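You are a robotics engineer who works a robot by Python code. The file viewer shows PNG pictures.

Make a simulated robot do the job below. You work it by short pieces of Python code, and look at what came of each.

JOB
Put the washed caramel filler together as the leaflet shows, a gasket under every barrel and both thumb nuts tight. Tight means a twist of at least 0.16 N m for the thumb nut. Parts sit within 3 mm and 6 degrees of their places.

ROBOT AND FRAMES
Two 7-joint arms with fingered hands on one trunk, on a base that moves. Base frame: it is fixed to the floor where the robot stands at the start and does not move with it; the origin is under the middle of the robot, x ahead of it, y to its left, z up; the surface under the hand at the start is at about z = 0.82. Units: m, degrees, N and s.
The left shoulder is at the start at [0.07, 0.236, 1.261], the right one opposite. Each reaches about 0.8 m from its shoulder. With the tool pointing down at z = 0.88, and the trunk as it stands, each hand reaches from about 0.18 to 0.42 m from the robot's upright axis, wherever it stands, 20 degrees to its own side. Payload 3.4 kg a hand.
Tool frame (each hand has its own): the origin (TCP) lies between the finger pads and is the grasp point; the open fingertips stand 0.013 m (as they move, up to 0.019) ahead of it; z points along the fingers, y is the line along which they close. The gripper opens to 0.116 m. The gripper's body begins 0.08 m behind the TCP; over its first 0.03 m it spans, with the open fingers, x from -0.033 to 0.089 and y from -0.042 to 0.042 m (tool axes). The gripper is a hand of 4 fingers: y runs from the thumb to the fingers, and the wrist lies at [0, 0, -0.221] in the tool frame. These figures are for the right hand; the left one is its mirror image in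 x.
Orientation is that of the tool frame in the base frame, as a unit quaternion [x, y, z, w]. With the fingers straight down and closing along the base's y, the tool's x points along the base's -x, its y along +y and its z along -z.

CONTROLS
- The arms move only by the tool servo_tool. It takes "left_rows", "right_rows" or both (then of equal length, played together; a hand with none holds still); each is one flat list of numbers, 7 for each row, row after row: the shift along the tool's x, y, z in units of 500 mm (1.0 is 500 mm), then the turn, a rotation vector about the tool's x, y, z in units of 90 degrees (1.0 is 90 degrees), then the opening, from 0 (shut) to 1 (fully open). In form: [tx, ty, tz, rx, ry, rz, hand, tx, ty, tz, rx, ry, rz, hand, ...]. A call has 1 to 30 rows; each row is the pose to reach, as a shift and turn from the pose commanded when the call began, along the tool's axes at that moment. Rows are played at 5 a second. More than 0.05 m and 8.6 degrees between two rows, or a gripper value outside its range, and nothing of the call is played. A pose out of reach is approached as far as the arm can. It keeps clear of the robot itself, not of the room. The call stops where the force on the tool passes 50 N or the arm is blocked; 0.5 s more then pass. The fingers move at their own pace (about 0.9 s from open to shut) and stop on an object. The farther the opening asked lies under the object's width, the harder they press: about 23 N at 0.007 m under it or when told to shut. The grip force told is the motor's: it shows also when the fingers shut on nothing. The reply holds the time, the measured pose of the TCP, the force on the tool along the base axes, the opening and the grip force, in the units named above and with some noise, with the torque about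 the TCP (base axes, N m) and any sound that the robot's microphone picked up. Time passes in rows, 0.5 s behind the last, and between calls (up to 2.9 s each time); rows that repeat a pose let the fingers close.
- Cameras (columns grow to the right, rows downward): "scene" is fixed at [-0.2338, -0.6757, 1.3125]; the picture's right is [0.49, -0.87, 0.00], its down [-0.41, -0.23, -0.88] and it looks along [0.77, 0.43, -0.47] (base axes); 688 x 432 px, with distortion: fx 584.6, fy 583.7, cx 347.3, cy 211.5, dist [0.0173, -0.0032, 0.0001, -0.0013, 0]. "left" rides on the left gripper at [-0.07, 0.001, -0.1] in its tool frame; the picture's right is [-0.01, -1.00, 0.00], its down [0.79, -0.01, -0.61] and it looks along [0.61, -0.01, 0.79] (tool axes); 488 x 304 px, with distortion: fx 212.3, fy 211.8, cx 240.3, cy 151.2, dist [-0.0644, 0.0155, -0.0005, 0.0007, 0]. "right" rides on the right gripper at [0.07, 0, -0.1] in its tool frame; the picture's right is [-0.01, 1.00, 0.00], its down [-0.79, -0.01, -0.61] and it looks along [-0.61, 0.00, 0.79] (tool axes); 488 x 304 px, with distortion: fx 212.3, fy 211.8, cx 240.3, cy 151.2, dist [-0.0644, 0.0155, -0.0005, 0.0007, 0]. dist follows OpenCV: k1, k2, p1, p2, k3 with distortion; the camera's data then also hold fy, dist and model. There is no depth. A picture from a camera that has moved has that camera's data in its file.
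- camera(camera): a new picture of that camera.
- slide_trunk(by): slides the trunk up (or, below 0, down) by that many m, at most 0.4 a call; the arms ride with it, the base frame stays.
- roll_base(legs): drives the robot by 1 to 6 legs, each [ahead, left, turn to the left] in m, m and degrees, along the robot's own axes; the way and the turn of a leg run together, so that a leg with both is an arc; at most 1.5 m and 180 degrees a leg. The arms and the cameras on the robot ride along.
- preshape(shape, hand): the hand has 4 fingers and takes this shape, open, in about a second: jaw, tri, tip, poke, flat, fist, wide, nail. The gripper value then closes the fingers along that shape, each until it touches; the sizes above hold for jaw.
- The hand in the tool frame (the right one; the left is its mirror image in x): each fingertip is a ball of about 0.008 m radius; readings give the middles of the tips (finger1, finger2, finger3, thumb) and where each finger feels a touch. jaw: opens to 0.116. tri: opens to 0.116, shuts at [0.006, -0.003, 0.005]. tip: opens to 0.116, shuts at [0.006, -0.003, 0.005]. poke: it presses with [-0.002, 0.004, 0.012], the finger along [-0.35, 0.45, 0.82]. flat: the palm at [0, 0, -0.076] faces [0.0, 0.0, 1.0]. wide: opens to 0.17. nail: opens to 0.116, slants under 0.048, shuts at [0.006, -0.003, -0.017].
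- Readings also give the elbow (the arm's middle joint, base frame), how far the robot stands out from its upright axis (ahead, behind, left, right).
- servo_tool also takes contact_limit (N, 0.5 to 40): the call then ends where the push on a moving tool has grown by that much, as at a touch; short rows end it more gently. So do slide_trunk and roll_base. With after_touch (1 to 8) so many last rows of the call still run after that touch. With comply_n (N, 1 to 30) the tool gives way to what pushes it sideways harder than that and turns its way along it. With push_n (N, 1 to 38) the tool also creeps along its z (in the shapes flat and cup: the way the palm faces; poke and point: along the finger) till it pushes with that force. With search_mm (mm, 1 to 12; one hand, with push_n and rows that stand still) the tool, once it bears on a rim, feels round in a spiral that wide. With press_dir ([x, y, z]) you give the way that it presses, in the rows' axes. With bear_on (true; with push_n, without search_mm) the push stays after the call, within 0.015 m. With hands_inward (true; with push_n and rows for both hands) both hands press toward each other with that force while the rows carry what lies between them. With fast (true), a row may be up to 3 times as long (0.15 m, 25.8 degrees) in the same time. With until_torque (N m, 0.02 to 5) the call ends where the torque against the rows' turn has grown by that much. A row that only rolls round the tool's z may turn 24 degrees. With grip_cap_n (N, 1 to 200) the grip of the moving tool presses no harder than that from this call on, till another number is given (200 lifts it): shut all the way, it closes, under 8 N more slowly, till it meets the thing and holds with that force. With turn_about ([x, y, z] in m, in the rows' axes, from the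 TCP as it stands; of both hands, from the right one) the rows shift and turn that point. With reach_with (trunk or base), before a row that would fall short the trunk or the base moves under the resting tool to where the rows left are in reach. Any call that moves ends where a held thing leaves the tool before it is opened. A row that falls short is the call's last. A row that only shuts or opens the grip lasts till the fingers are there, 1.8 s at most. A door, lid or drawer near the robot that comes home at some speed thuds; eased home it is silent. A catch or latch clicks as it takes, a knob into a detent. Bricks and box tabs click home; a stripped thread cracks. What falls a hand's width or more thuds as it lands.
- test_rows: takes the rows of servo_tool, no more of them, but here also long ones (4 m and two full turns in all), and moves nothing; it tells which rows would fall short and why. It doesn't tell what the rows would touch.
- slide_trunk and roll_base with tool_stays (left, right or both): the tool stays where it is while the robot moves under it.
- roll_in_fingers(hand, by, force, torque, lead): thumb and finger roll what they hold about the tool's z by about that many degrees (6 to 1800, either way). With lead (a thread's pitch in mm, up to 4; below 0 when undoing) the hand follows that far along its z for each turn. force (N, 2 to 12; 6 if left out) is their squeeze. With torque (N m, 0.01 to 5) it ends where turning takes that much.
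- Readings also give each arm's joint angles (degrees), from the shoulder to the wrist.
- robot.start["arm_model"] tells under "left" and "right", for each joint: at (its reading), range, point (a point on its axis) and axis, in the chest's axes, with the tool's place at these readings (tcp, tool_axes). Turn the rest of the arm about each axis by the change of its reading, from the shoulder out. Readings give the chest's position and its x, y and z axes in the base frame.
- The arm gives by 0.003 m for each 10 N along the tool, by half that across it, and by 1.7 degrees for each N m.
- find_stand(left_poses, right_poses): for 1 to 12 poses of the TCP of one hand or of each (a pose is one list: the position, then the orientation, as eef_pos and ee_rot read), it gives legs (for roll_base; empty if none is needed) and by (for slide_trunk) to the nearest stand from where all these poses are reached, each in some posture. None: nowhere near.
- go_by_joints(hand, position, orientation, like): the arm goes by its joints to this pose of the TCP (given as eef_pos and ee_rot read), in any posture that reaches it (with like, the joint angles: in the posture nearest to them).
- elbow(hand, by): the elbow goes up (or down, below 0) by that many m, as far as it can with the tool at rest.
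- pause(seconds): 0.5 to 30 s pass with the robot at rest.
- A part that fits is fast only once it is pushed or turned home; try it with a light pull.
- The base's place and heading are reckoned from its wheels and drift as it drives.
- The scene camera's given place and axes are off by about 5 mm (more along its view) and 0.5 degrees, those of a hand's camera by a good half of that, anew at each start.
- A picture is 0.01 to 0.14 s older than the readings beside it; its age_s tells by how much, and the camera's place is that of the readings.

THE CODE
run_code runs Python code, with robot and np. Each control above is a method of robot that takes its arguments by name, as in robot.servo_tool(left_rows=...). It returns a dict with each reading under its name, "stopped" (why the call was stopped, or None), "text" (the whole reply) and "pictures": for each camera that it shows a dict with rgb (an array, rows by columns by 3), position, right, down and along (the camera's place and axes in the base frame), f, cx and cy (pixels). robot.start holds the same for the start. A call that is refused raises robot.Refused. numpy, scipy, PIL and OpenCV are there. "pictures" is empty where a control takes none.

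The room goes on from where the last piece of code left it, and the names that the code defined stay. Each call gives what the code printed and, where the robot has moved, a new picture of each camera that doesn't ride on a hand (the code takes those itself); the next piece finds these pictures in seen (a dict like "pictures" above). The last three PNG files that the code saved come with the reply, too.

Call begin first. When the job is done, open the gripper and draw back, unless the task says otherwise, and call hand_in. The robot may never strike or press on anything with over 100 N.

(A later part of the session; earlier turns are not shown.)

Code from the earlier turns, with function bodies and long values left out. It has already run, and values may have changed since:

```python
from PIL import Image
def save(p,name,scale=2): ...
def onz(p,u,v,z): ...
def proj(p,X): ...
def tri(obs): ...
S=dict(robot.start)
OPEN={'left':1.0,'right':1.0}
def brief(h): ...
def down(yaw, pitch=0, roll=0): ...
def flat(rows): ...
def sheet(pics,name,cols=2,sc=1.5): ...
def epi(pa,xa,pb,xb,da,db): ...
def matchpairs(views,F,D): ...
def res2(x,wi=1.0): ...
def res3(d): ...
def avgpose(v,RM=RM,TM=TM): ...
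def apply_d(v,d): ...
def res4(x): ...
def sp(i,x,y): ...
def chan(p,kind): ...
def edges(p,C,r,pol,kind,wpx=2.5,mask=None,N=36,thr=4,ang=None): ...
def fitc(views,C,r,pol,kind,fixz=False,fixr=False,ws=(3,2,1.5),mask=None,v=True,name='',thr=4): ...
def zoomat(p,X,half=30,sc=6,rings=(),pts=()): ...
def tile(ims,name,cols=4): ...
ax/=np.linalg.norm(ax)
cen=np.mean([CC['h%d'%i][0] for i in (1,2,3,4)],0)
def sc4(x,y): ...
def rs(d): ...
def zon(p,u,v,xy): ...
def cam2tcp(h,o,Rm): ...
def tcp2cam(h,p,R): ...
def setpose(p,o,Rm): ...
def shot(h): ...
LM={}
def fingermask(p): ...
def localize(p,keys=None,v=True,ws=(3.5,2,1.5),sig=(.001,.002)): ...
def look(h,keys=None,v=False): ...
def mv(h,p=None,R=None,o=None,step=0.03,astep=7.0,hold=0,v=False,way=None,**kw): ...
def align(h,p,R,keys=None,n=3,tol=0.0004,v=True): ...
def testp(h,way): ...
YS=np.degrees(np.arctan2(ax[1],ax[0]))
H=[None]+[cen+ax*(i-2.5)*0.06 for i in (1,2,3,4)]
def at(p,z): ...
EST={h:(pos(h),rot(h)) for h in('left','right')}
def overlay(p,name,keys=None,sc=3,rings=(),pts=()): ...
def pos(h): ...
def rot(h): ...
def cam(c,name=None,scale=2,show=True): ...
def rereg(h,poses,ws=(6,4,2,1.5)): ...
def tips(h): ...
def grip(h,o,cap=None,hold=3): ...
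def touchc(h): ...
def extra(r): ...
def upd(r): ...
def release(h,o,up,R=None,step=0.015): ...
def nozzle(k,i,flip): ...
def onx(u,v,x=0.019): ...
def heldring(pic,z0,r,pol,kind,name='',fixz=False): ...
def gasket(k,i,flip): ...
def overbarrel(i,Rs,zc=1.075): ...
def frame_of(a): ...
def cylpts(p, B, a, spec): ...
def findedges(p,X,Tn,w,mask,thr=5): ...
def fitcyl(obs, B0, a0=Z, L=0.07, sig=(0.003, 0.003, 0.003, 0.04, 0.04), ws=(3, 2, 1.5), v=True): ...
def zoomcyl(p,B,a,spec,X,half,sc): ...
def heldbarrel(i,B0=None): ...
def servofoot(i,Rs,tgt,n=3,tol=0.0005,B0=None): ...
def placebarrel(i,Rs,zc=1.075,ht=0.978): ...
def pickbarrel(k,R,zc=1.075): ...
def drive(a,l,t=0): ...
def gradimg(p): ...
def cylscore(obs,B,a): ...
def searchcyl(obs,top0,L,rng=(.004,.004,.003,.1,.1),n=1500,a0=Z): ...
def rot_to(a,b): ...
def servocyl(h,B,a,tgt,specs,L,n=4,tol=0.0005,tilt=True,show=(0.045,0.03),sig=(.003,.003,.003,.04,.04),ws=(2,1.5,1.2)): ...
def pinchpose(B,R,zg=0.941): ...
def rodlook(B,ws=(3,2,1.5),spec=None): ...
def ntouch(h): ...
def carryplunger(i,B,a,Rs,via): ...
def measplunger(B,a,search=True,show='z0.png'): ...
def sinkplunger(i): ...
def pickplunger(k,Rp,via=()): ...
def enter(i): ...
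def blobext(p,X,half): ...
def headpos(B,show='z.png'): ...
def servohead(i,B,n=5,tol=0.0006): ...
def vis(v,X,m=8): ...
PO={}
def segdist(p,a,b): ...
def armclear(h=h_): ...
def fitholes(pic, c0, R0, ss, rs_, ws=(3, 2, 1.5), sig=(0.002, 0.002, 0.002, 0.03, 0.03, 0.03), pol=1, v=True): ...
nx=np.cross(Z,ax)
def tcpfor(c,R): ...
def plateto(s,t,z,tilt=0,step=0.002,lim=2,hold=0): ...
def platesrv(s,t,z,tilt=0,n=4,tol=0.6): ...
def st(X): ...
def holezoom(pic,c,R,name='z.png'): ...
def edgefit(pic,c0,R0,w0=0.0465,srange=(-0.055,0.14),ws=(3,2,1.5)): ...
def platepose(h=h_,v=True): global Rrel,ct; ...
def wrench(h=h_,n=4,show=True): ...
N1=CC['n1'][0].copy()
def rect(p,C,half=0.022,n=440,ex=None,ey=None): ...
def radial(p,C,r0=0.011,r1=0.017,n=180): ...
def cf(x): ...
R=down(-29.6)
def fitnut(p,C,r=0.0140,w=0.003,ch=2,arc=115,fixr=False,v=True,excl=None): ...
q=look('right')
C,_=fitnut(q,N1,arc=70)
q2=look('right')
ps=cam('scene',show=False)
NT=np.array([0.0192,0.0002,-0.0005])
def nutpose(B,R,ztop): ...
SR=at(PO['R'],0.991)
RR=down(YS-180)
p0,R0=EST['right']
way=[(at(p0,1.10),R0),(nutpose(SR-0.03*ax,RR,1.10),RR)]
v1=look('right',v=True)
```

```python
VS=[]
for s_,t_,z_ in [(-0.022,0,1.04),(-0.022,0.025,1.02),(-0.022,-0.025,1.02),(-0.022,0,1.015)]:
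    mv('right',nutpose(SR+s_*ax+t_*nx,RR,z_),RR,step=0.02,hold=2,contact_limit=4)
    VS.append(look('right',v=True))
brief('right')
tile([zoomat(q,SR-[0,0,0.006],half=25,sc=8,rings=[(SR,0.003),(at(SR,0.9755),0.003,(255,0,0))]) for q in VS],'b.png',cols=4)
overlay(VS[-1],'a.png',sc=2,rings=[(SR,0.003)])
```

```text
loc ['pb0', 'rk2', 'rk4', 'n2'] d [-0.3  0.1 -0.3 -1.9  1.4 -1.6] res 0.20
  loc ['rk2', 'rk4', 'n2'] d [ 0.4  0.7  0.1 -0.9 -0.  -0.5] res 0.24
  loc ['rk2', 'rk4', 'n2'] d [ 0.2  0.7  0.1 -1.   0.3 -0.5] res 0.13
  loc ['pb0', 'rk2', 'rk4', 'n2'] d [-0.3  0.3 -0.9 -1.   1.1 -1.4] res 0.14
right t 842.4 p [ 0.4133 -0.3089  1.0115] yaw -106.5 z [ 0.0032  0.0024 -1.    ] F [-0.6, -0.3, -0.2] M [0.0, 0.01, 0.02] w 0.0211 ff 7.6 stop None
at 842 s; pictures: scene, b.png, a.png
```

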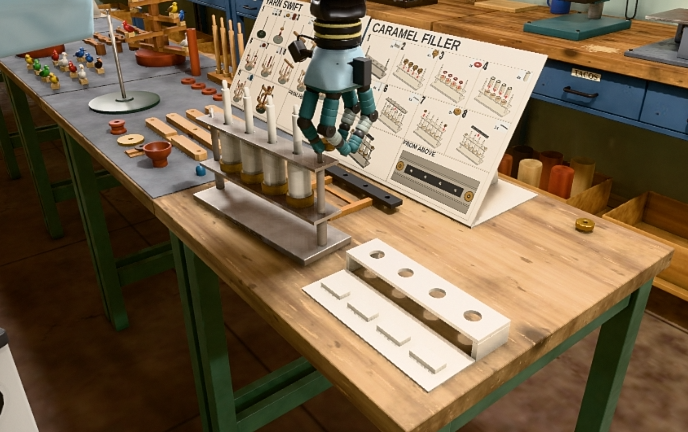

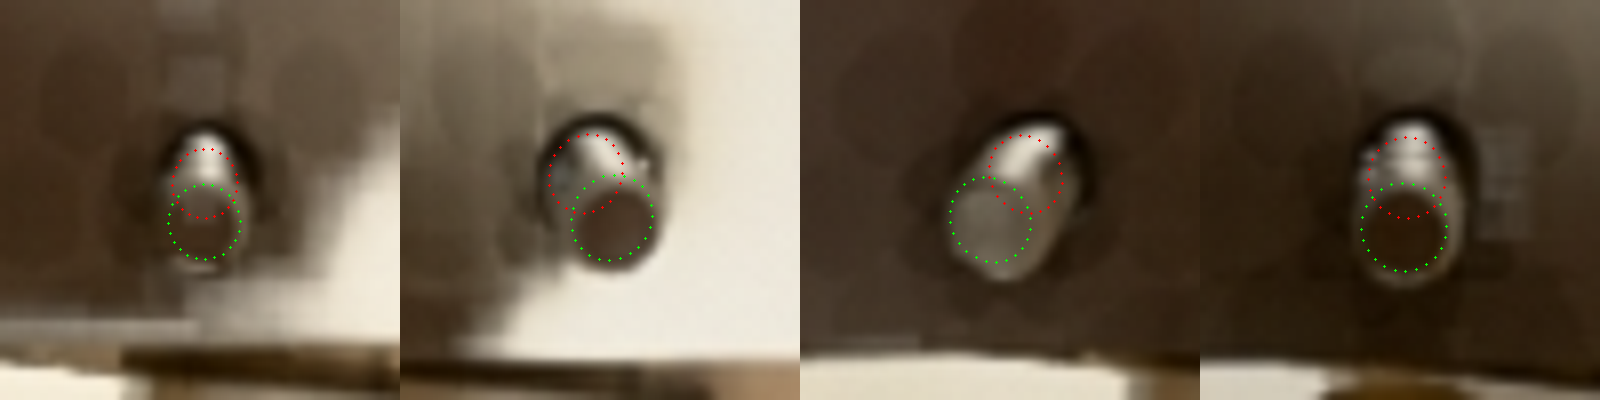

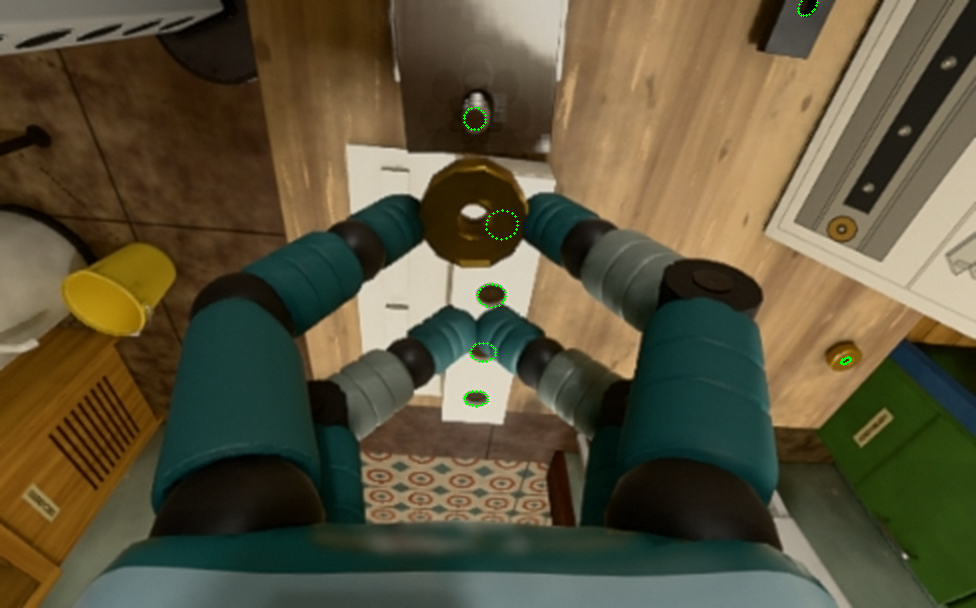

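```python
obs=[]
for q,(x,y) in zip(VS,[(207,226),(215,230),(197,228),(207,232)]):
    c=proj(q,SR-[0,0,0.006])[0];x0,y0=int(round(c[0]))-25,int(round(c[1]))-25
    obs.append((q,x0+(x+.5)/8-.5,y0+(y+.5)/8-.5))
X,res=tri(obs);print(st(X),res,st(SR))
for z in (0.991,0.992): print([st(onz(q,u,v,z))[:2].tolist() for q,u,v in obs])
SR2=np.mean([onz(q,u,v,0.9918) for q,u,v in obs],0);print(st(SR2))
# nut in hand again
def nutin(q,r=0.0140):
    C0=q['tcp']+q['R'].apply(NT)
    C,_=fitnut(q,C0,arc=70,fixr=True,r=r);return C
for q in VS: nutin(q)
tile([np.clip(rect(q,q['tcp']+q['R'].apply(NT),ex=q['R'].apply([0,1,0])).astype(float)*2.0,0,255).astype(np.uint8) for q in (v1,VS[1],VS[3])],'b.png')
```

```text
[-140.4   -0.4  990.6] [0.0002, 0.0004, 0.0001, 0.0002] [-139.8   -0.1  991. ]
[[-140.1, -0.3], [-140.6, -0.4], [-140.4, -0.6], [-140.1, -0.3]]
[[-139.9, -0.3], [-140.4, -0.3], [-140.1, -0.8], [-139.9, -0.3]]
[-140.1   -0.4  991.8]
  nut [ 0.4184 -0.2868  1.0392] r 0.0140 res 0.15 in tool [19.6  0.3 -0.5]
  nut [ 0.3956 -0.2842  1.0212] r 0.0140 res 0.17 in tool [19.5  0.3 -0.5]
  nut [ 0.4435 -0.2979  1.0206] r 0.0140 res 0.16 in tool [19.5  0.3 -0.5]
  nut [ 0.4185 -0.2901  1.0132] r 0.0140 res 0.16 in tool [19.6  0.3 -0.5]
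at 842 s; pictures: b.png
```

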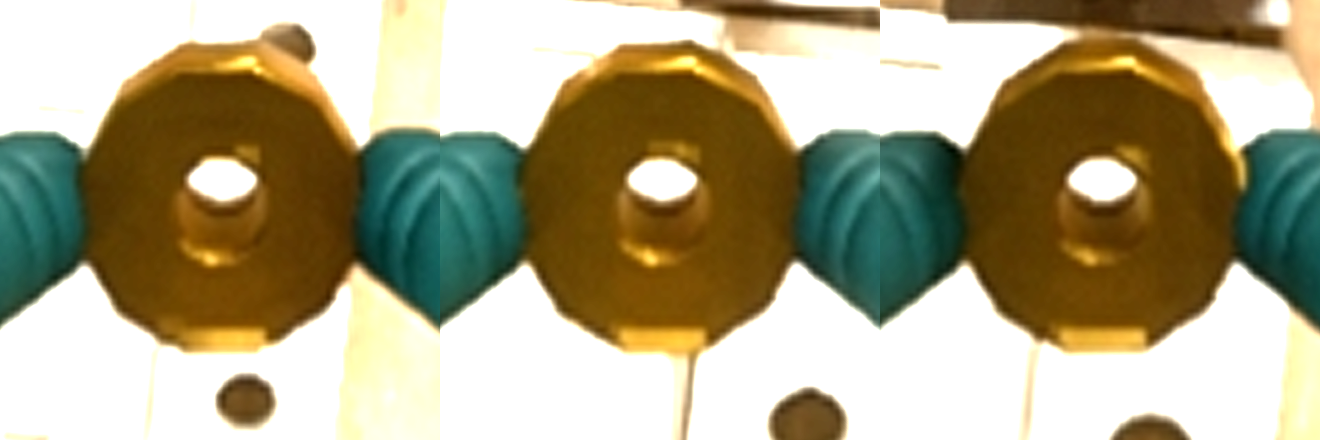

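```python
NT=np.array([0.0198,0.0003,-0.0005])
SR=at(cen-0.1402*ax-0.0004*nx,0.991)
def nutnow(q=None):
    p,R=(EST['right'] if q is None else (q['tcp'],q['R']))
    return p+R.apply(NT)
def galign(target,R,n=4,tol=0.0003,g=0.75,**kw):
    for k in range(n+1):
        q=look('right');e=target-EST['right'][0];ea=np.degrees((EST['right'][1].inv()*R).magnitude())
        print('  err s,t,z',np.round([e@ax*1000,e@nx*1000,e[2]*1000],2),'deg %.2f'%ea)
        if (np.linalg.norm(e[:2])<tol and ea<0.5) or k==n: break
        mv('right',EST['right'][0]+g*e,R,hold=2,**kw)
    return q
mv('right',nutpose(SR,RR,1.010),RR,step=0.01,hold=2,contact_limit=3)
q=galign(nutpose(SR,RR,1.0085),RR,contact_limit=3)
F0,M0=wrench(n=2)
r=mv('right',nutpose(SR,RR,0.995),RR,step=0.001,hold=1,contact_limit=2,v=True)
q2=look('right');print('nut',st(nutnow()));wrench(n=2)
ps=cam('scene',show=False)
tile([zoomat(q,nutnow(q),half=40,sc=6),zoomat(q2,nutnow(q2),half=40,sc=6),zoomat(ps,SR,half=30,sc=8)],'b.png')
```

```text
err s,t,z [ 0.02 -0.81 -1.92] deg 0.33
  err s,t,z [-0.29 -0.29 -0.37] deg 0.24
  err s,t,z [-0.08  0.01  0.27] deg 0.25
  F(s,t,z) [-0.08 -0.14 -0.17] M(s,t,z) [-0.006  0.019  0.   ] sdM [0.02 0.01 0.01]
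  >> stopped in row 14 (right hand): the force on the tool changed by as much as was asked; the commanded pose now lies on the row's line, as far along as the tool got
right t 849.9 p [ 0.4202 -0.288   0.9971] yaw -106.4 z [ 0.  0. -1.] F [-1.4, 0.2, -0.5] M [-0.06, -0.01, 0.03] w 0.0209 ff 7.3 stop stopped in row 14 (right hand): the force on the tool changed by as much as was asked; the commanded pose now lies on the row's line, as far along as the tool got
   elbow [0.2539, -0.5168, 1.3374] joints [98.9, 72.0, -124.1, 129.1, 75.3, -68.5, 75.5]
nut [-139.9   -0.9  997.3]
  F(s,t,z) [-0.6   0.71 -1.05] M(s,t,z) [0.025 0.055 0.005] sdM [0.015 0.02  0.005]
at 851 s; pictures: scene, b.png
```

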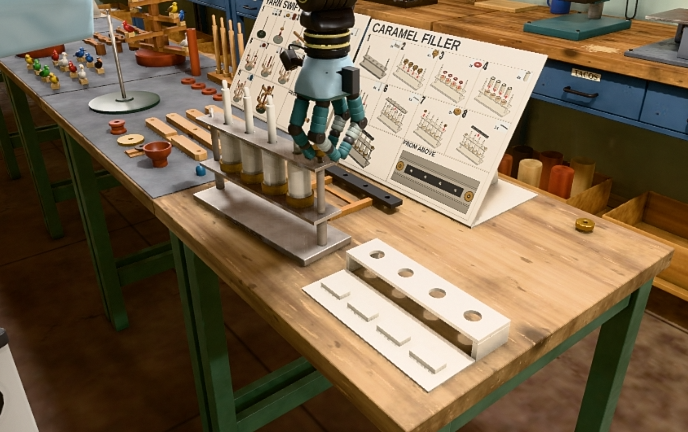

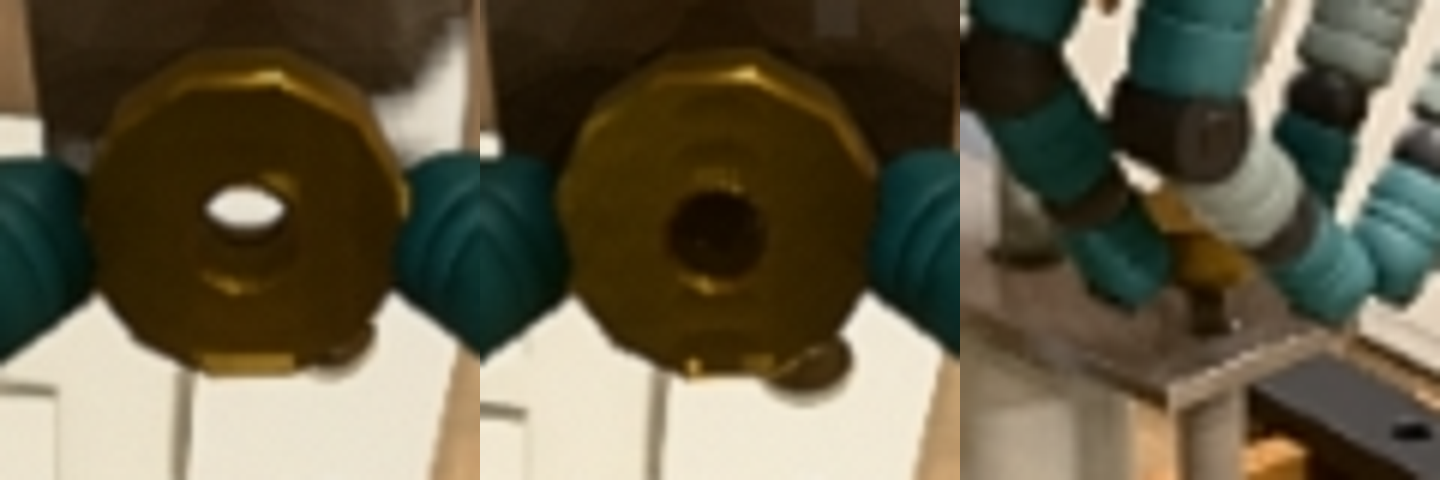

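```python
r=mv('right',nutpose(SR,RR,0.990),RR,step=0.001,hold=1,contact_limit=3,v=True)
q2=look('right');print('nut',st(nutnow()));wrench(n=2)
print(S.get('right_touch'),S['right_fingertips'])
ps=cam('scene',show=False)
tile([zoomat(q2,nutnow(q2),half=40,sc=6),zoomat(ps,SR,half=30,sc=8)],'b.png')
```

```text
>> stopped in row 7 (right hand): the force on the tool changed by as much as was asked; the commanded pose now lies on the row's line, as far along as the tool got
right t 852.8 p [ 0.419  -0.2877  0.9925] yaw -106.8 z [-0.0024  0.0032 -1.    ] F [0.3, -2.0, 0.9] M [0.0, 0.02, -0.01] w 0.0209 ff 8.7 stop stopped in row 7 (right hand): the force on the tool changed by as much as was asked; the commanded pose now lies on the row's line, as far along as the tool got
   elbow [0.2515, -0.5144, 1.3335] joints [98.2, 71.9, -124.2, 129.0, 74.7, -68.0, 76.2]
nut [-140.4   -0.2  993.2]
  F(s,t,z) [-2.35 -0.36  0.74] M(s,t,z) [-0.006  0.003  0.01 ] sdM [0.015 0.005 0.02 ]
[[0.0186, 0.0144, 0.0046], None, None, [0.0176, -0.0142, 0.0049]] [[0.0187, 0.0206, 0.0046], [-0.0196, 0.0067, 0.0012], [-0.0193, -0.0073, 0.0008], [0.0181, -0.0192, 0.0045]]
at 854 s; pictures: scene, b.png
```

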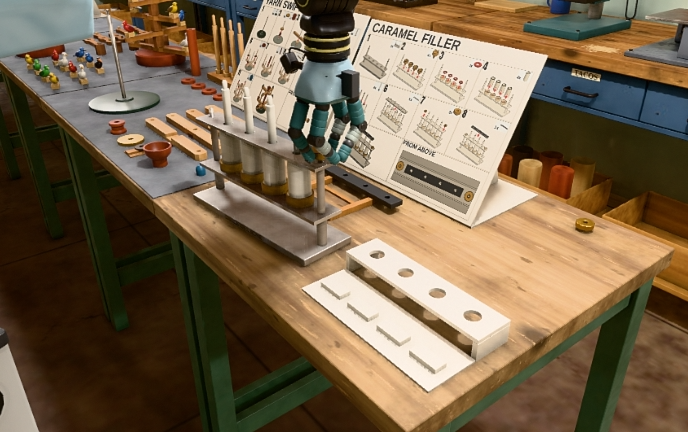

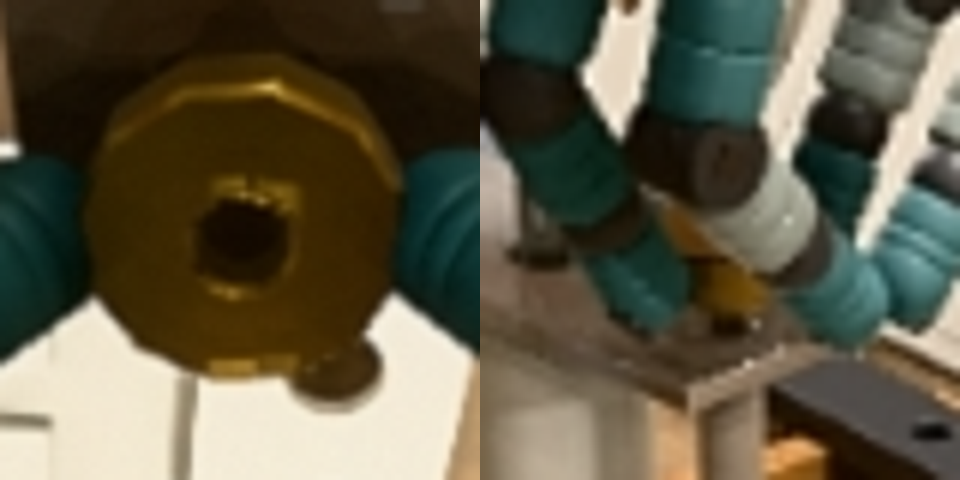

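```python
def yawof(R):
    M=R.as_matrix();return np.degrees(np.arctan2(-M[1,0],-M[0,0]))
def nutwrench(n=2,show=True):
    F,M=wrench(n=n,show=False);c=rot('right').apply(NT*[1,1,0]+[0,0,0.004]);Mn=M-np.cross(c,F)
    if show: print('  F(s,t,z)',np.round([F@ax,F@nx,F[2]],2),'M about nut',np.round([Mn@ax,Mn@nx,Mn[2]],3),'yaw %.1f'%yawof(rot('right')),'nut',st(pos('right')+rot('right').apply(NT)),'ff',S['right_finger_force'])
    return F,Mn
def turn(deg,step=6,dz=0.0,hold=0,**kw):
    n=int(np.ceil(abs(deg)/step));rows=[[0,0,dz*i/n/0.5,0,0,deg*i/n/90,OPEN['right']] for i in range(1,n+1)];rows+=[rows[-1]]*hold
    r=upd(robot.servo_tool(right_rows=flat(rows),turn_about=[float(NT[0]),float(NT[1]),0.004],**kw));extra(r)
    EST['right']=(pos('right'),rot('right'));return r
# ease the side force first
mv('right',EST['right'][0]-0.0004*ax,RR,hold=1,contact_limit=3);nutwrench()
r=turn(50,step=5,push_n=2.5,until_torque=0.15)
nutwrench();q2=look('right');print('nut',st(nutnow()))
print(S.get('right_touch'),S['right_fingertips'])
ps=cam('scene',show=False)
tile([zoomat(q2,nutnow(q2),half=40,sc=6),zoomat(ps,SR,half=30,sc=8)],'b.png');save(q2,'a.png',2)
```

```text
F(s,t,z) [-1.68 -1.15 -0.36] M about nut [-0.017 -0.03   0.013] yaw -106.4 nut [-139.2    0.4  993.2] ff 8.3
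  F(s,t,z) [-1.61  0.22  1.59] M about nut [-0.032  0.023  0.017] yaw -156.4 nut [-140.3    0.6  992. ] ff 8.5
nut [-140.6    0.7  992.7]
[[0.0188, 0.0152, 0.0035], None, None, [0.0179, -0.0138, 0.0043]] [[0.019, 0.0193, 0.0042], [-0.0196, 0.0067, 0.0012], [-0.0193, -0.0073, 0.0008], [0.0179, -0.0186, 0.0046]]
at 859 s; pictures: scene, b.png, a.png
```

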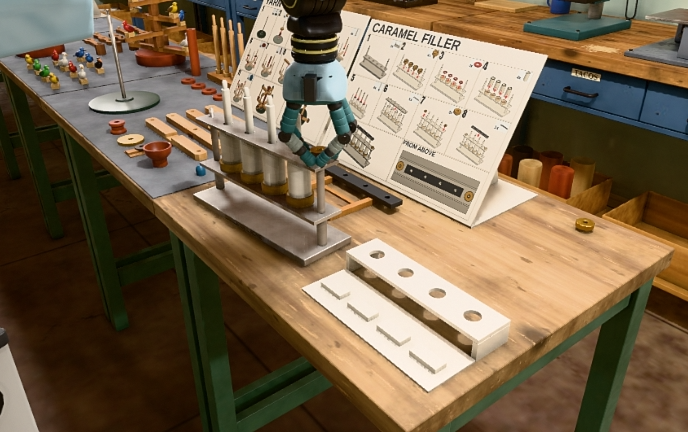

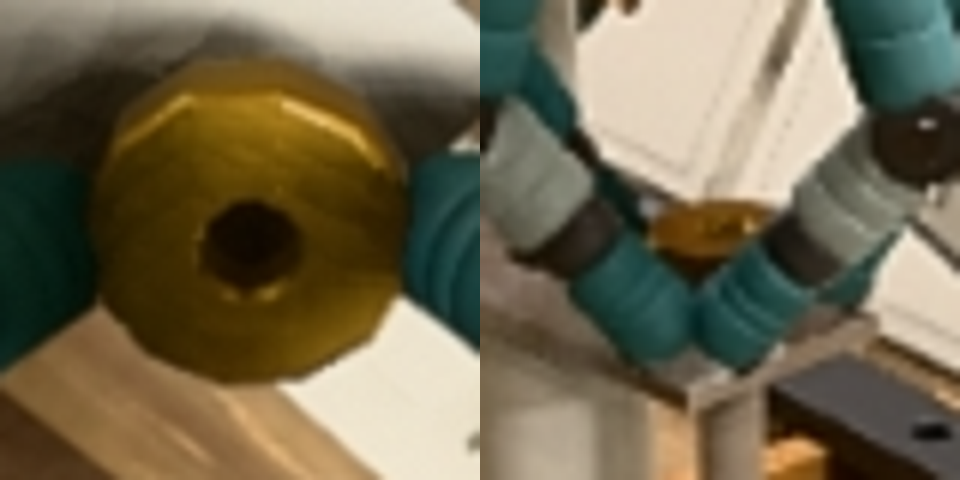

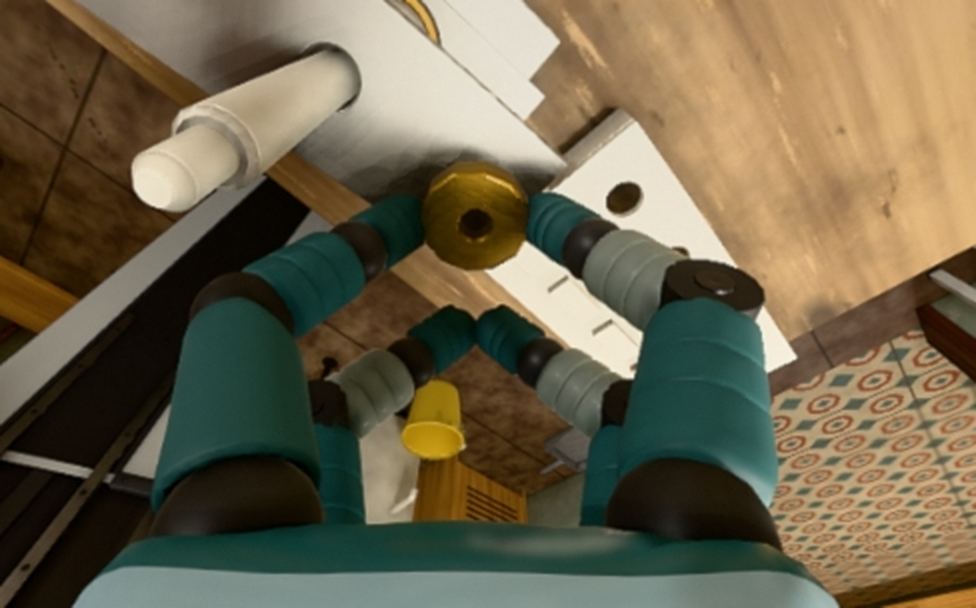

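```python
ST={'S':at(cen-0.1404*ax+0.0002*nx,0.991),'y0':YS-180,'z':0.9925,'tot':50.0,'log':[]}
def stroke(deg=90,cap=8,tq=0.10,push=2.0,back=None,step=6,pic=True):
    ycur=yawof(rot('right'));ycur=ST['y0']+((ycur-ST['y0']+180)%360-180)
    mv('right',o=0.040/0.116,hold=2)
    if back is None: back=30*np.floor((ST['y0']+52-ycur)/30)
    ys=np.linspace(ycur,ycur+back,max(2,int(back/7.5)+1))[1:]
    z=max(ST['z'],0.9895)
    mv('right',way=[(nutpose(ST['S'],down(y),z),down(y),None) for y in ys],astep=8,hold=2)
    if S['stopped']: print('STOP on rewind',S['stopped']);return False
    e=nutpose(ST['S'],down(ys[-1]),z)-pos('right')
    if np.linalg.norm(e)>0.0009:
        EST['right']=(pos('right'),rot('right'));mv('right',EST['right'][0]+0.7*e,down(ys[-1]),hold=2)
    q0=shot('right') if pic else None
    mv('right',o=0.012/0.116,hold=4,grip_cap_n=cap)
    y1=yawof(rot('right'));F1=np.array(S['right_contact_force']);z1=pos('right')[2]
    deg=min(deg,ys[-1]-(ST['y0']-55))
    kw={'push_n':push} if push else {}
    r=turn(deg,step=step,until_torque=tq,**kw)
    y2=yawof(rot('right'));d=(y1-y2+180)%360-180;ST['tot']+=d
    F,Mn=nutwrench(n=1,show=False)
    zt=(pos('right')+rot('right').apply(NT))[2]
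    print('stroke %.0f tot %.0f'%(d,ST['tot']),'z %.4f->%.4f'%(z1-NT[2]*1,zt),'F0',F1,'F',np.round([F@ax,F@nx,F[2]],1),'Mz %.3f'%Mn[2],'ff',S['right_finger_force'],'nt',ntouch('right'),'stop',r['stopped'])
    ST['log'].append((q0,shot('right') if pic else None));ST['z']=zt+0.0003
    return not r['stopped']
for k in range(2):
    if not stroke(): break
ims=[]
for a,b in ST['log'][-2:]: ims+=[zoomat(a,nutnow(a),half=40,sc=5),zoomat(b,nutnow(b),half=40,sc=5)]
tile(ims,'b.png')
ps=cam('scene',show=False);Image.fromarray(zoomat(ps,SR,half=30,sc=8)).save('a.png')
```

```text
stroke 90 tot 140 z 0.9911->0.9905 F0 [ 0.  -1.8  0. ] F [-0.5  2.8  1.1] Mz 0.022 ff 7.5 nt 2 stop None
stroke 90 tot 230 z 0.9896->0.9897 F0 [0.9 0.5 0. ] F [-0.1  3.4  0.9] Mz 0.038 ff 8.0 nt 2 stop None
at 881 s; pictures: scene, b.png, a.png
```

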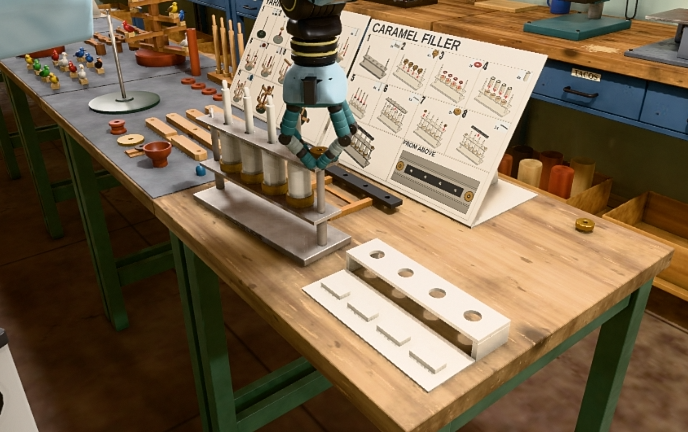

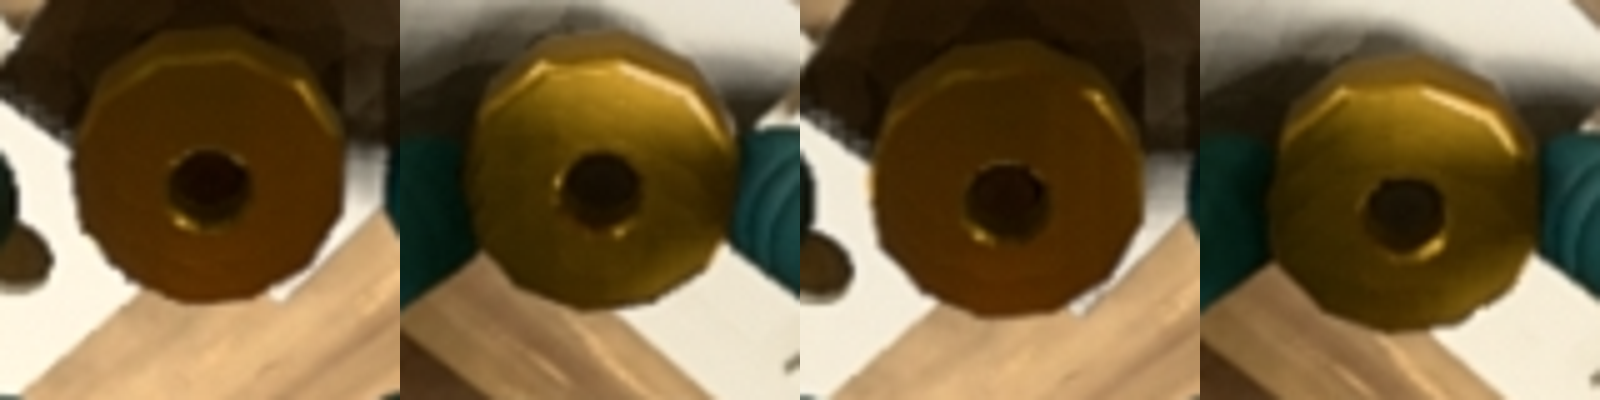

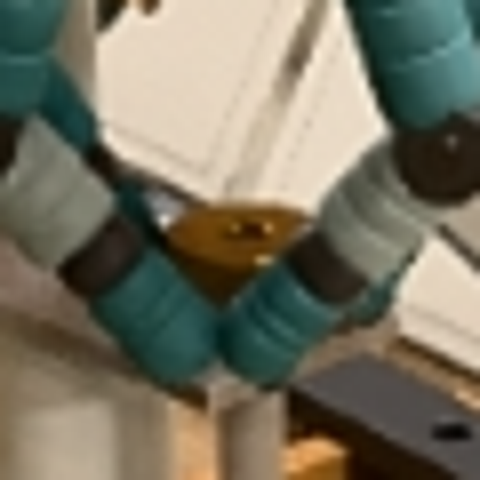

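```python
def turn(deg,step=6,dz=0.0,hold=0,shift=None,**kw):
    n=int(np.ceil(abs(deg)/step));sh=np.zeros(3) if shift is None else rot('right').inv().apply(shift);sh=sh+[0,0,dz]
    rows=[list(sh*i/n/0.5)+[0,0,deg*i/n/90,OPEN['right']] for i in range(1,n+1)];rows+=[rows[-1]]*hold
    r=upd(robot.servo_tool(right_rows=flat(rows),turn_about=[float(NT[0]),float(NT[1]),0.004],**kw));extra(r)
    EST['right']=(pos('right'),rot('right'));return r
def stroke(deg=90,cap=8,tq=0.10,push=1.5,back=None,step=6,pic=True,z=0.9915,w=0.012):
    ycur=yawof(rot('right'));ycur=ST['y0']+((ycur-ST['y0']+180)%360-180)
    mv('right',o=0.040/0.116,hold=2)
    if back is None: back=30*np.floor((ST['y0']+52-ycur)/30)
    ys=np.linspace(ycur,ycur+back,max(2,int(back/7.5)+1))[1:]
    mv('right',way=[(nutpose(ST['S'],down(y),z),down(y),None) for y in ys],astep=8,hold=2)
    if S['stopped']: print('STOP on rewind',S['stopped']);return False
    for k in range(2):
        e=nutpose(ST['S'],down(ys[-1]),z)-pos('right')
        if np.linalg.norm(e)<0.0008: break
        EST['right']=(pos('right'),rot('right'));mv('right',EST['right'][0]+0.7*e,down(ys[-1]),hold=2)
    q0=shot('right') if pic else None
    s0=cam('scene',show=False)
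    mv('right',o=w/0.116,hold=4,grip_cap_n=cap)
    y1=yawof(rot('right'));F1=np.array(S['right_contact_force']);c1=pos('right')+rot('right').apply(NT)
    deg=min(deg,ys[-1]-(ST['y0']-55))
    kw={'push_n':push} if push else {'dz':0.0003}
    r=turn(deg,step=step,until_torque=tq,shift=ST.get('bias',np.zeros(3))*deg/90,**kw)
    y2=yawof(rot('right'));d=(y1-y2+180)%360-180;ST['tot']+=d
    F,Mn=nutwrench(n=1,show=False)
    c2=pos('right')+rot('right').apply(NT)
    print('stroke %.0f tot %.0f'%(d,ST['tot']),st(c1),st(c2),'F0',np.round([F1@ax,F1@nx,F1[2]],1),'F',np.round([F@ax,F@nx,F[2]],1),'Mz %.3f'%Mn[2],'ff',S['right_finger_force'],'nt',ntouch('right'),'stop',r['stopped'])
    ST['log'].append((q0,shot('right') if pic else None,s0,cam('scene',show=False)))
    return not r['stopped']
def showlog(n):
    ims=[]
    for a,b,s0,s1 in ST['log'][-n:]: ims+=[zoomat(a,nutnow(a),half=40,sc=4),zoomat(b,nutnow(b),half=40,sc=4),zoomat(s0,ST['S'],half=20,sc=8),zoomat(s1,ST['S'],half=20,sc=8)]
    tile(ims,'b.png')
ST['bias']=0.0006*nx
n=0
for k in range(3):
    n+=1
    if not stroke(): break
showlog(n)
```

```text
stroke 89 tot 320 [-140.     0.1  991.2] [-141.2    1.2  991.3] F0 [-0.1 -0.9 -0.7] F [ 0.  -1.4  0.6] Mz 0.038 ff 3.8 nt 2 stop None
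stroke 90 tot 410 [-140.6   -0.2  990.5] [-141.4    0.9  990.7] F0 [ 0.2 -0.5  0.8] F [-1.  -0.   1.1] Mz 0.046 ff 7.7 nt 2 stop None
stroke 90 tot 499 [-140.4   -0.3  991.4] [-139.6    0.   991.6] F0 [0.4 0.2 0.6] F [ 0.6 -0.6  1.4] Mz 0.018 ff 7.5 nt 2 stop None
at 915 s; pictures: scene, b.png
```

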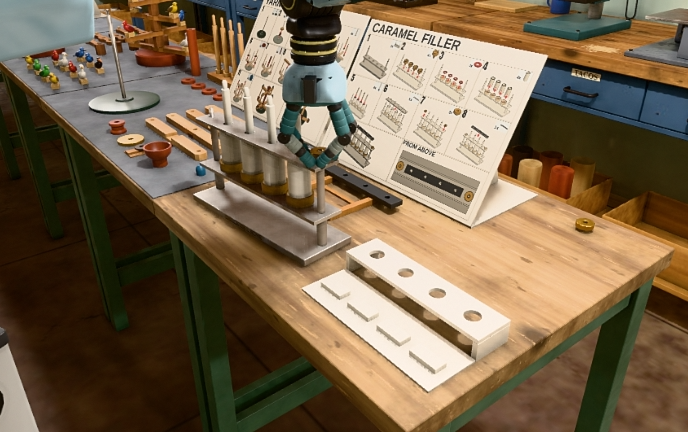

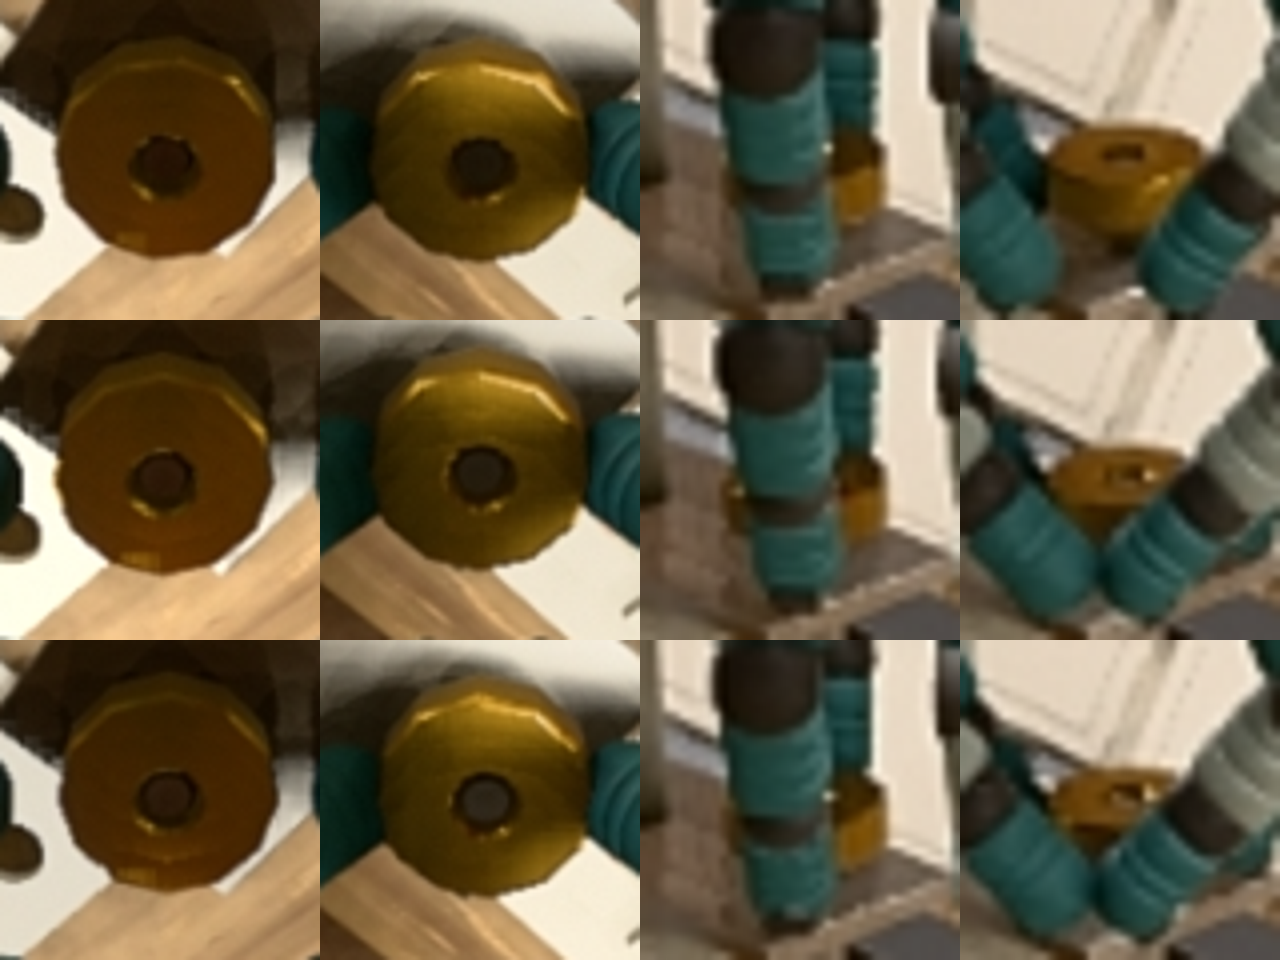

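```python
n=0
for k in range(4):
    n+=1
    if not stroke(): break
showlog(n)
```

```text
stroke 90 tot 589 [-140.6   -0.3  991.1] [-141.3    1.5  990.2] F0 [-0.3 -1.8 -0.6] F [-1.4  1.7  0.6] Mz 0.060 ff 7.7 nt 2 stop None
stroke 90 tot 679 [-140.2    0.1  990.8] [-138.7    1.   990. ] F0 [-0.6  2.  -0.7] F [-0.2  0.8  1.5] Mz 0.033 ff 8.1 nt 2 stop None
stroke 90 tot 769 [-142.3   -0.2  991.6] [-140.7    2.2  991.9] F0 [-2.5  2.1  0.4] F [-0.3  3.2  1.1] Mz 0.053 ff 8.0 nt 2 stop None
stroke 90 tot 859 [-140.8    1.1  992. ] [-140.     0.   991.2] F0 [ 0.8 -0.5  0.1] F [ 0.3 -1.1  1. ] Mz 0.009 ff 8.3 nt 2 stop None
at 960 s; pictures: scene, b.png
```

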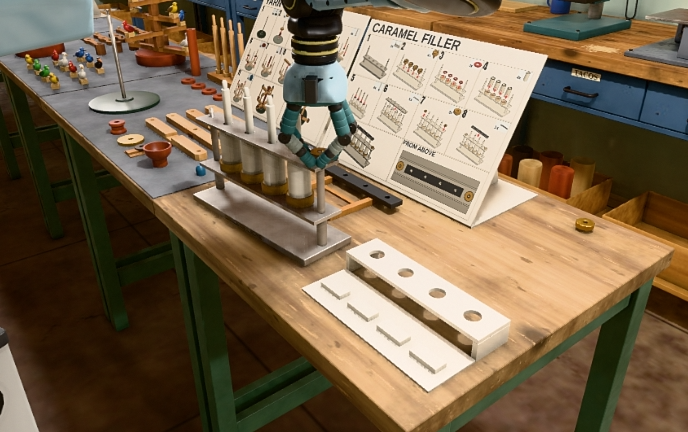

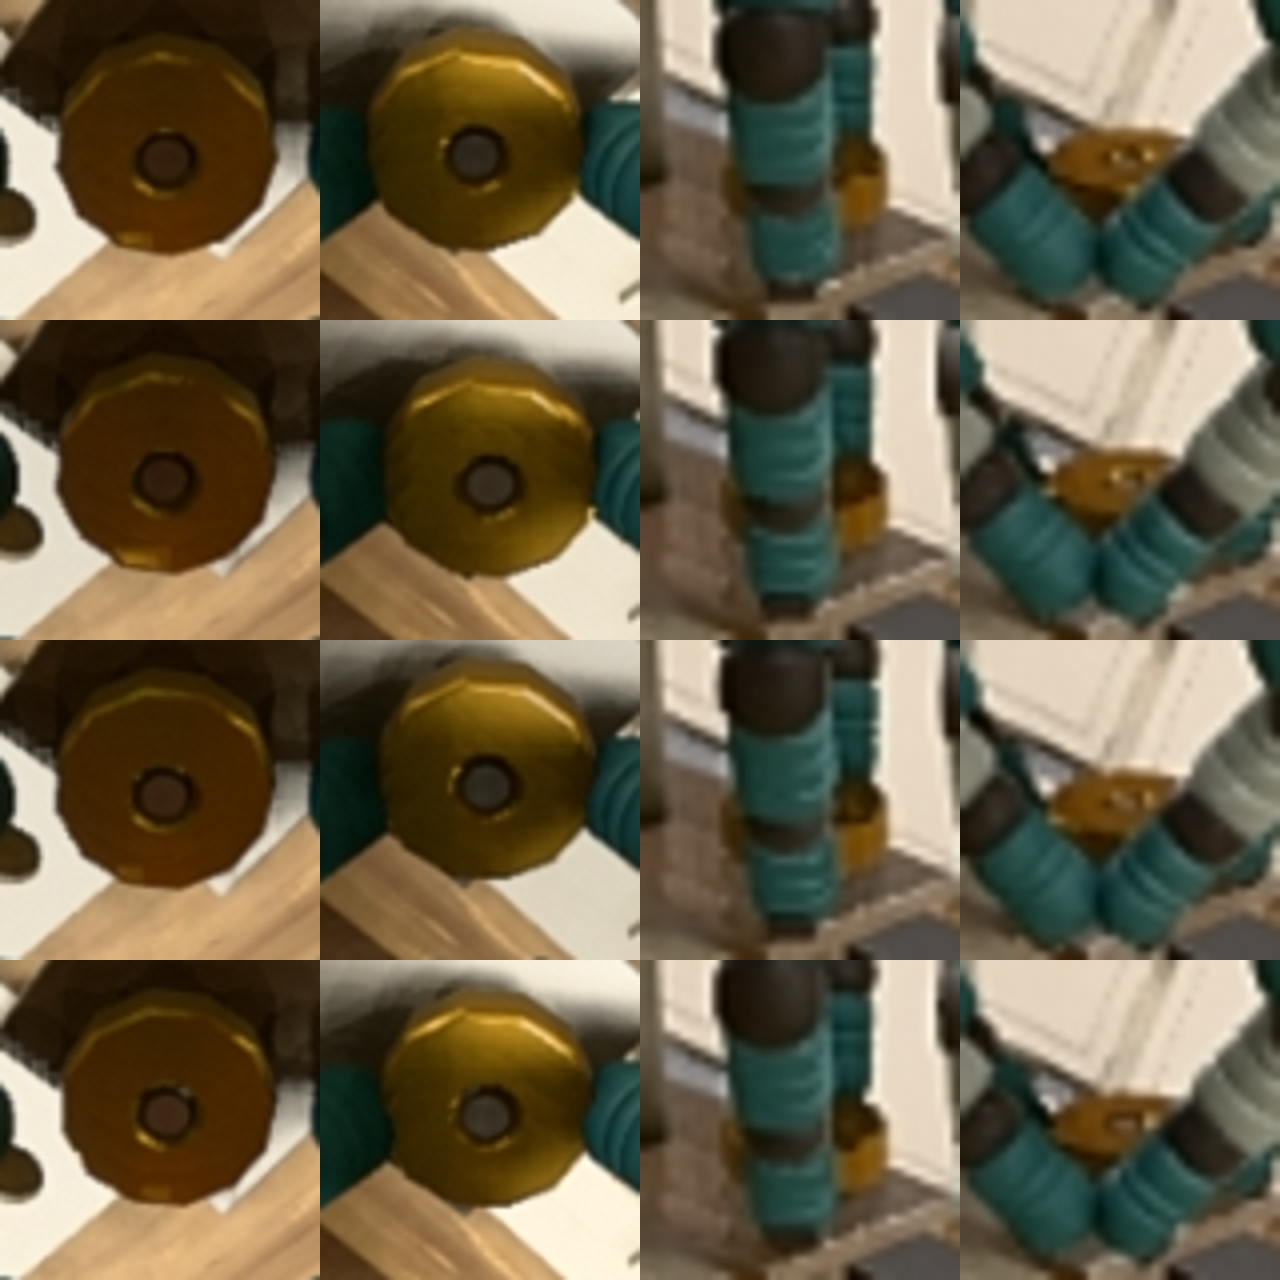

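```python
ST['bias']=0.0003*nx
n=0
for k in range(4):
    n+=1
    if not stroke(z=0.9908): break
showlog(n)
```

```text
stroke 90 tot 949 [-140.7   -1.2  991.7] [-140.4    0.7  990.4] F0 [-0.8 -0.8  0.1] F [-0.3  1.1  1.8] Mz 0.060 ff 3.6 nt 2 stop None
stroke 90 tot 1039 [-140.5    2.3  989.6] [-139.4   -1.   989.1] F0 [ 0.1 -0.4 -0.2] F [ 1.2 -3.1  1. ] Mz 0.011 ff 8.1 nt 2 stop None
stroke 90 tot 1128 [-140.2    0.6  990.4] [-139.3    0.3  989. ] F0 [ 0.3 -0.6  0.1] F [0.5 0.3 1. ] Mz 0.019 ff 8.0 nt 2 stop None
stroke 90 tot 1218 [-140.1   -0.7  989.9] [-139.7    0.3  988.5] F0 [-0.2  1.   0.5] F [-0.8  0.5  1.6] Mz 0.006 ff 8.3 nt 2 stop None
at 1006 s; pictures: scene, b.png
```

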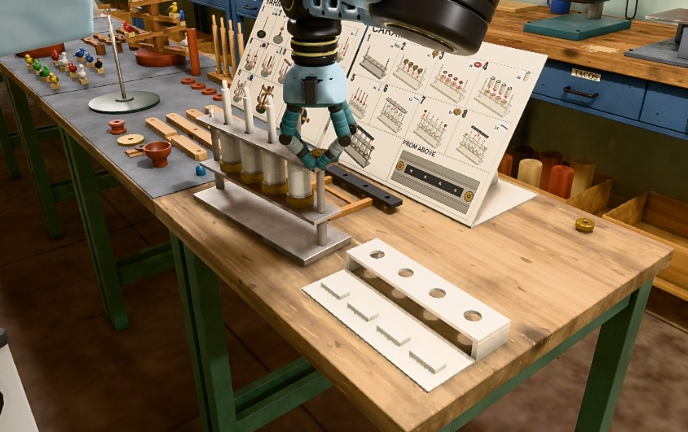

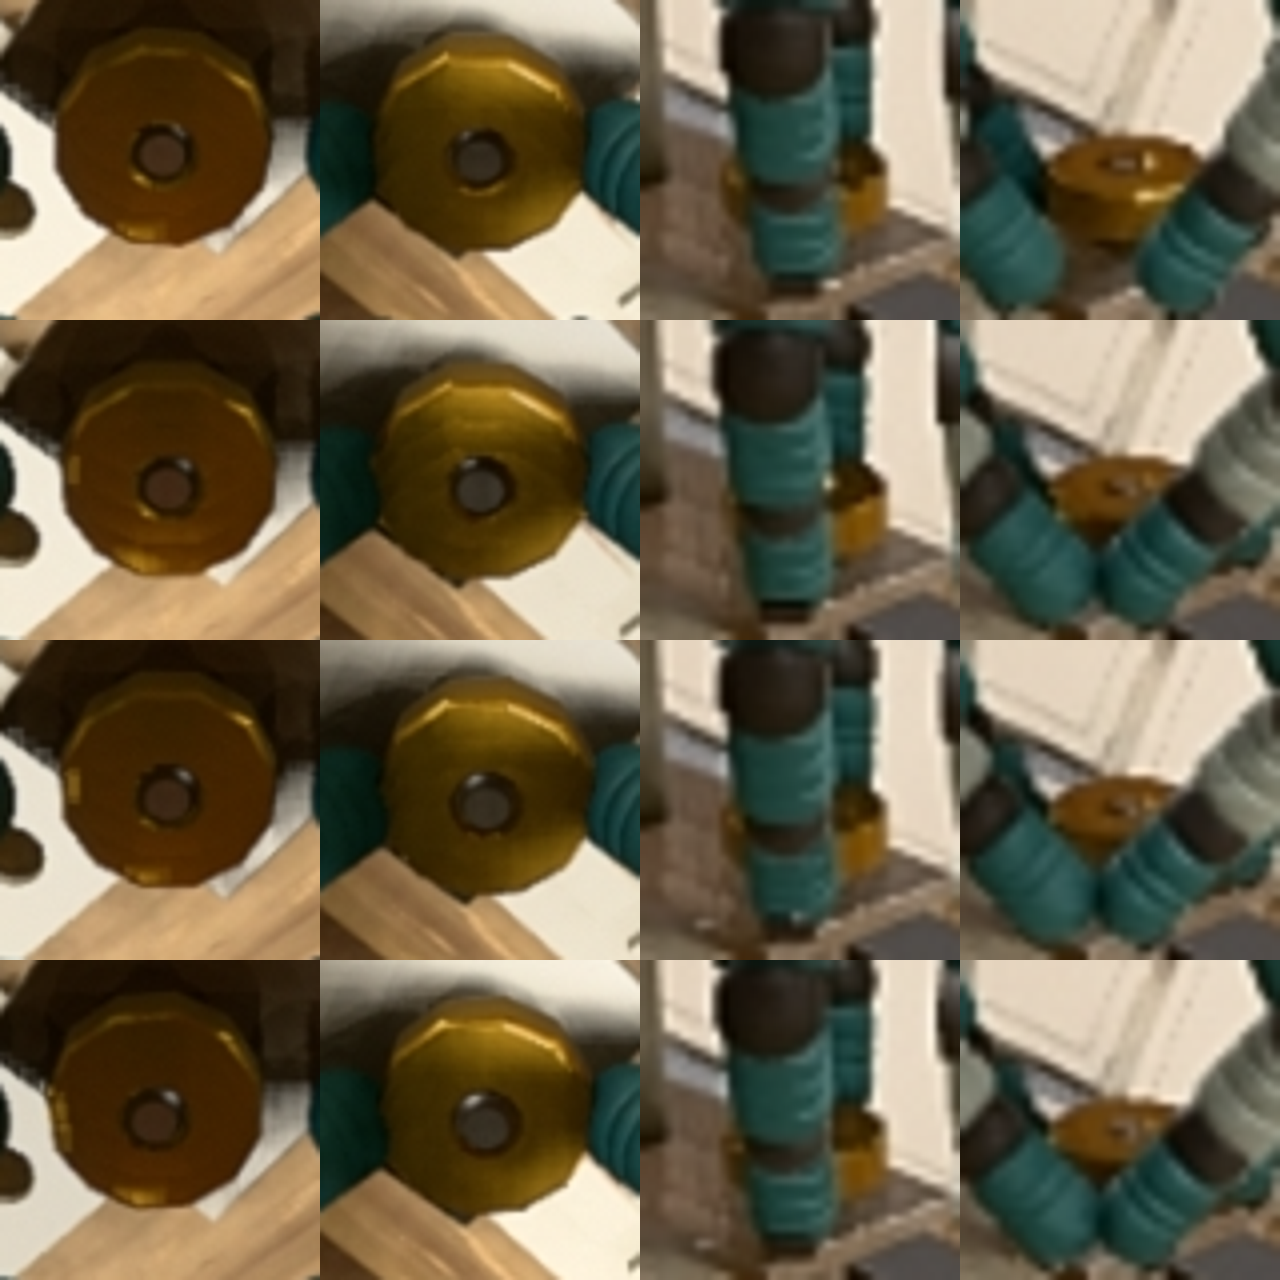

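```python
print(S['right_elbow'],S['right_joint angles'],S['chest position']);armclear()
mv('right',o=0.044/0.116,hold=2)
r=upd(robot.elbow(hand='right',by=0.08));extra(r);EST['right']=(pos('right'),rot('right'))
print(S['right_elbow'],S['right_joint angles']);armclear();brief('right');print(st(nutnow()))
ps=cam('scene',show=False);Image.fromarray(zoomat(ps,SR,half=20,sc=16,rings=[(at(SR,0.9755),0.014),(at(SR,0.9892),0.014,(255,0,0))])).save('a.png')
```

```text
[0.2169, -0.5168, 1.2532] [32.4, 71.2, -56.0, 131.3, 63.3, -84.6, 121.6] [0.0755, -0.0259, 1.3365]
  forearm axis to rod tops [np.float64(0.172), np.float64(0.202), np.float64(0.243), np.float64(0.291)] elbow [ 0.3933 -0.3993  1.2532] wrist [ 0.4802 -0.106   1.209 ]
[0.2523, -0.515, 1.3285] [92.8, 71.7, -120.3, 131.2, 71.4, -68.9, 128.4]
  forearm axis to rod tops [np.float64(0.172), np.float64(0.202), np.float64(0.243), np.float64(0.291)] elbow [ 0.4255 -0.3845  1.3285] wrist [ 0.4806 -0.1064  1.2083]
right t 1009.4 p [ 0.4068 -0.2777  0.9873] yaw -155.6 z [ 0.0004 -0.002  -1.    ] F [-0.5, -0.2, -1.8] M [-0.02, 0.01, 0.0] w 0.0444 ff 0.0 stop None
[-140.3   -0.   987.8]
at 1009 s; pictures: scene, a.png
```

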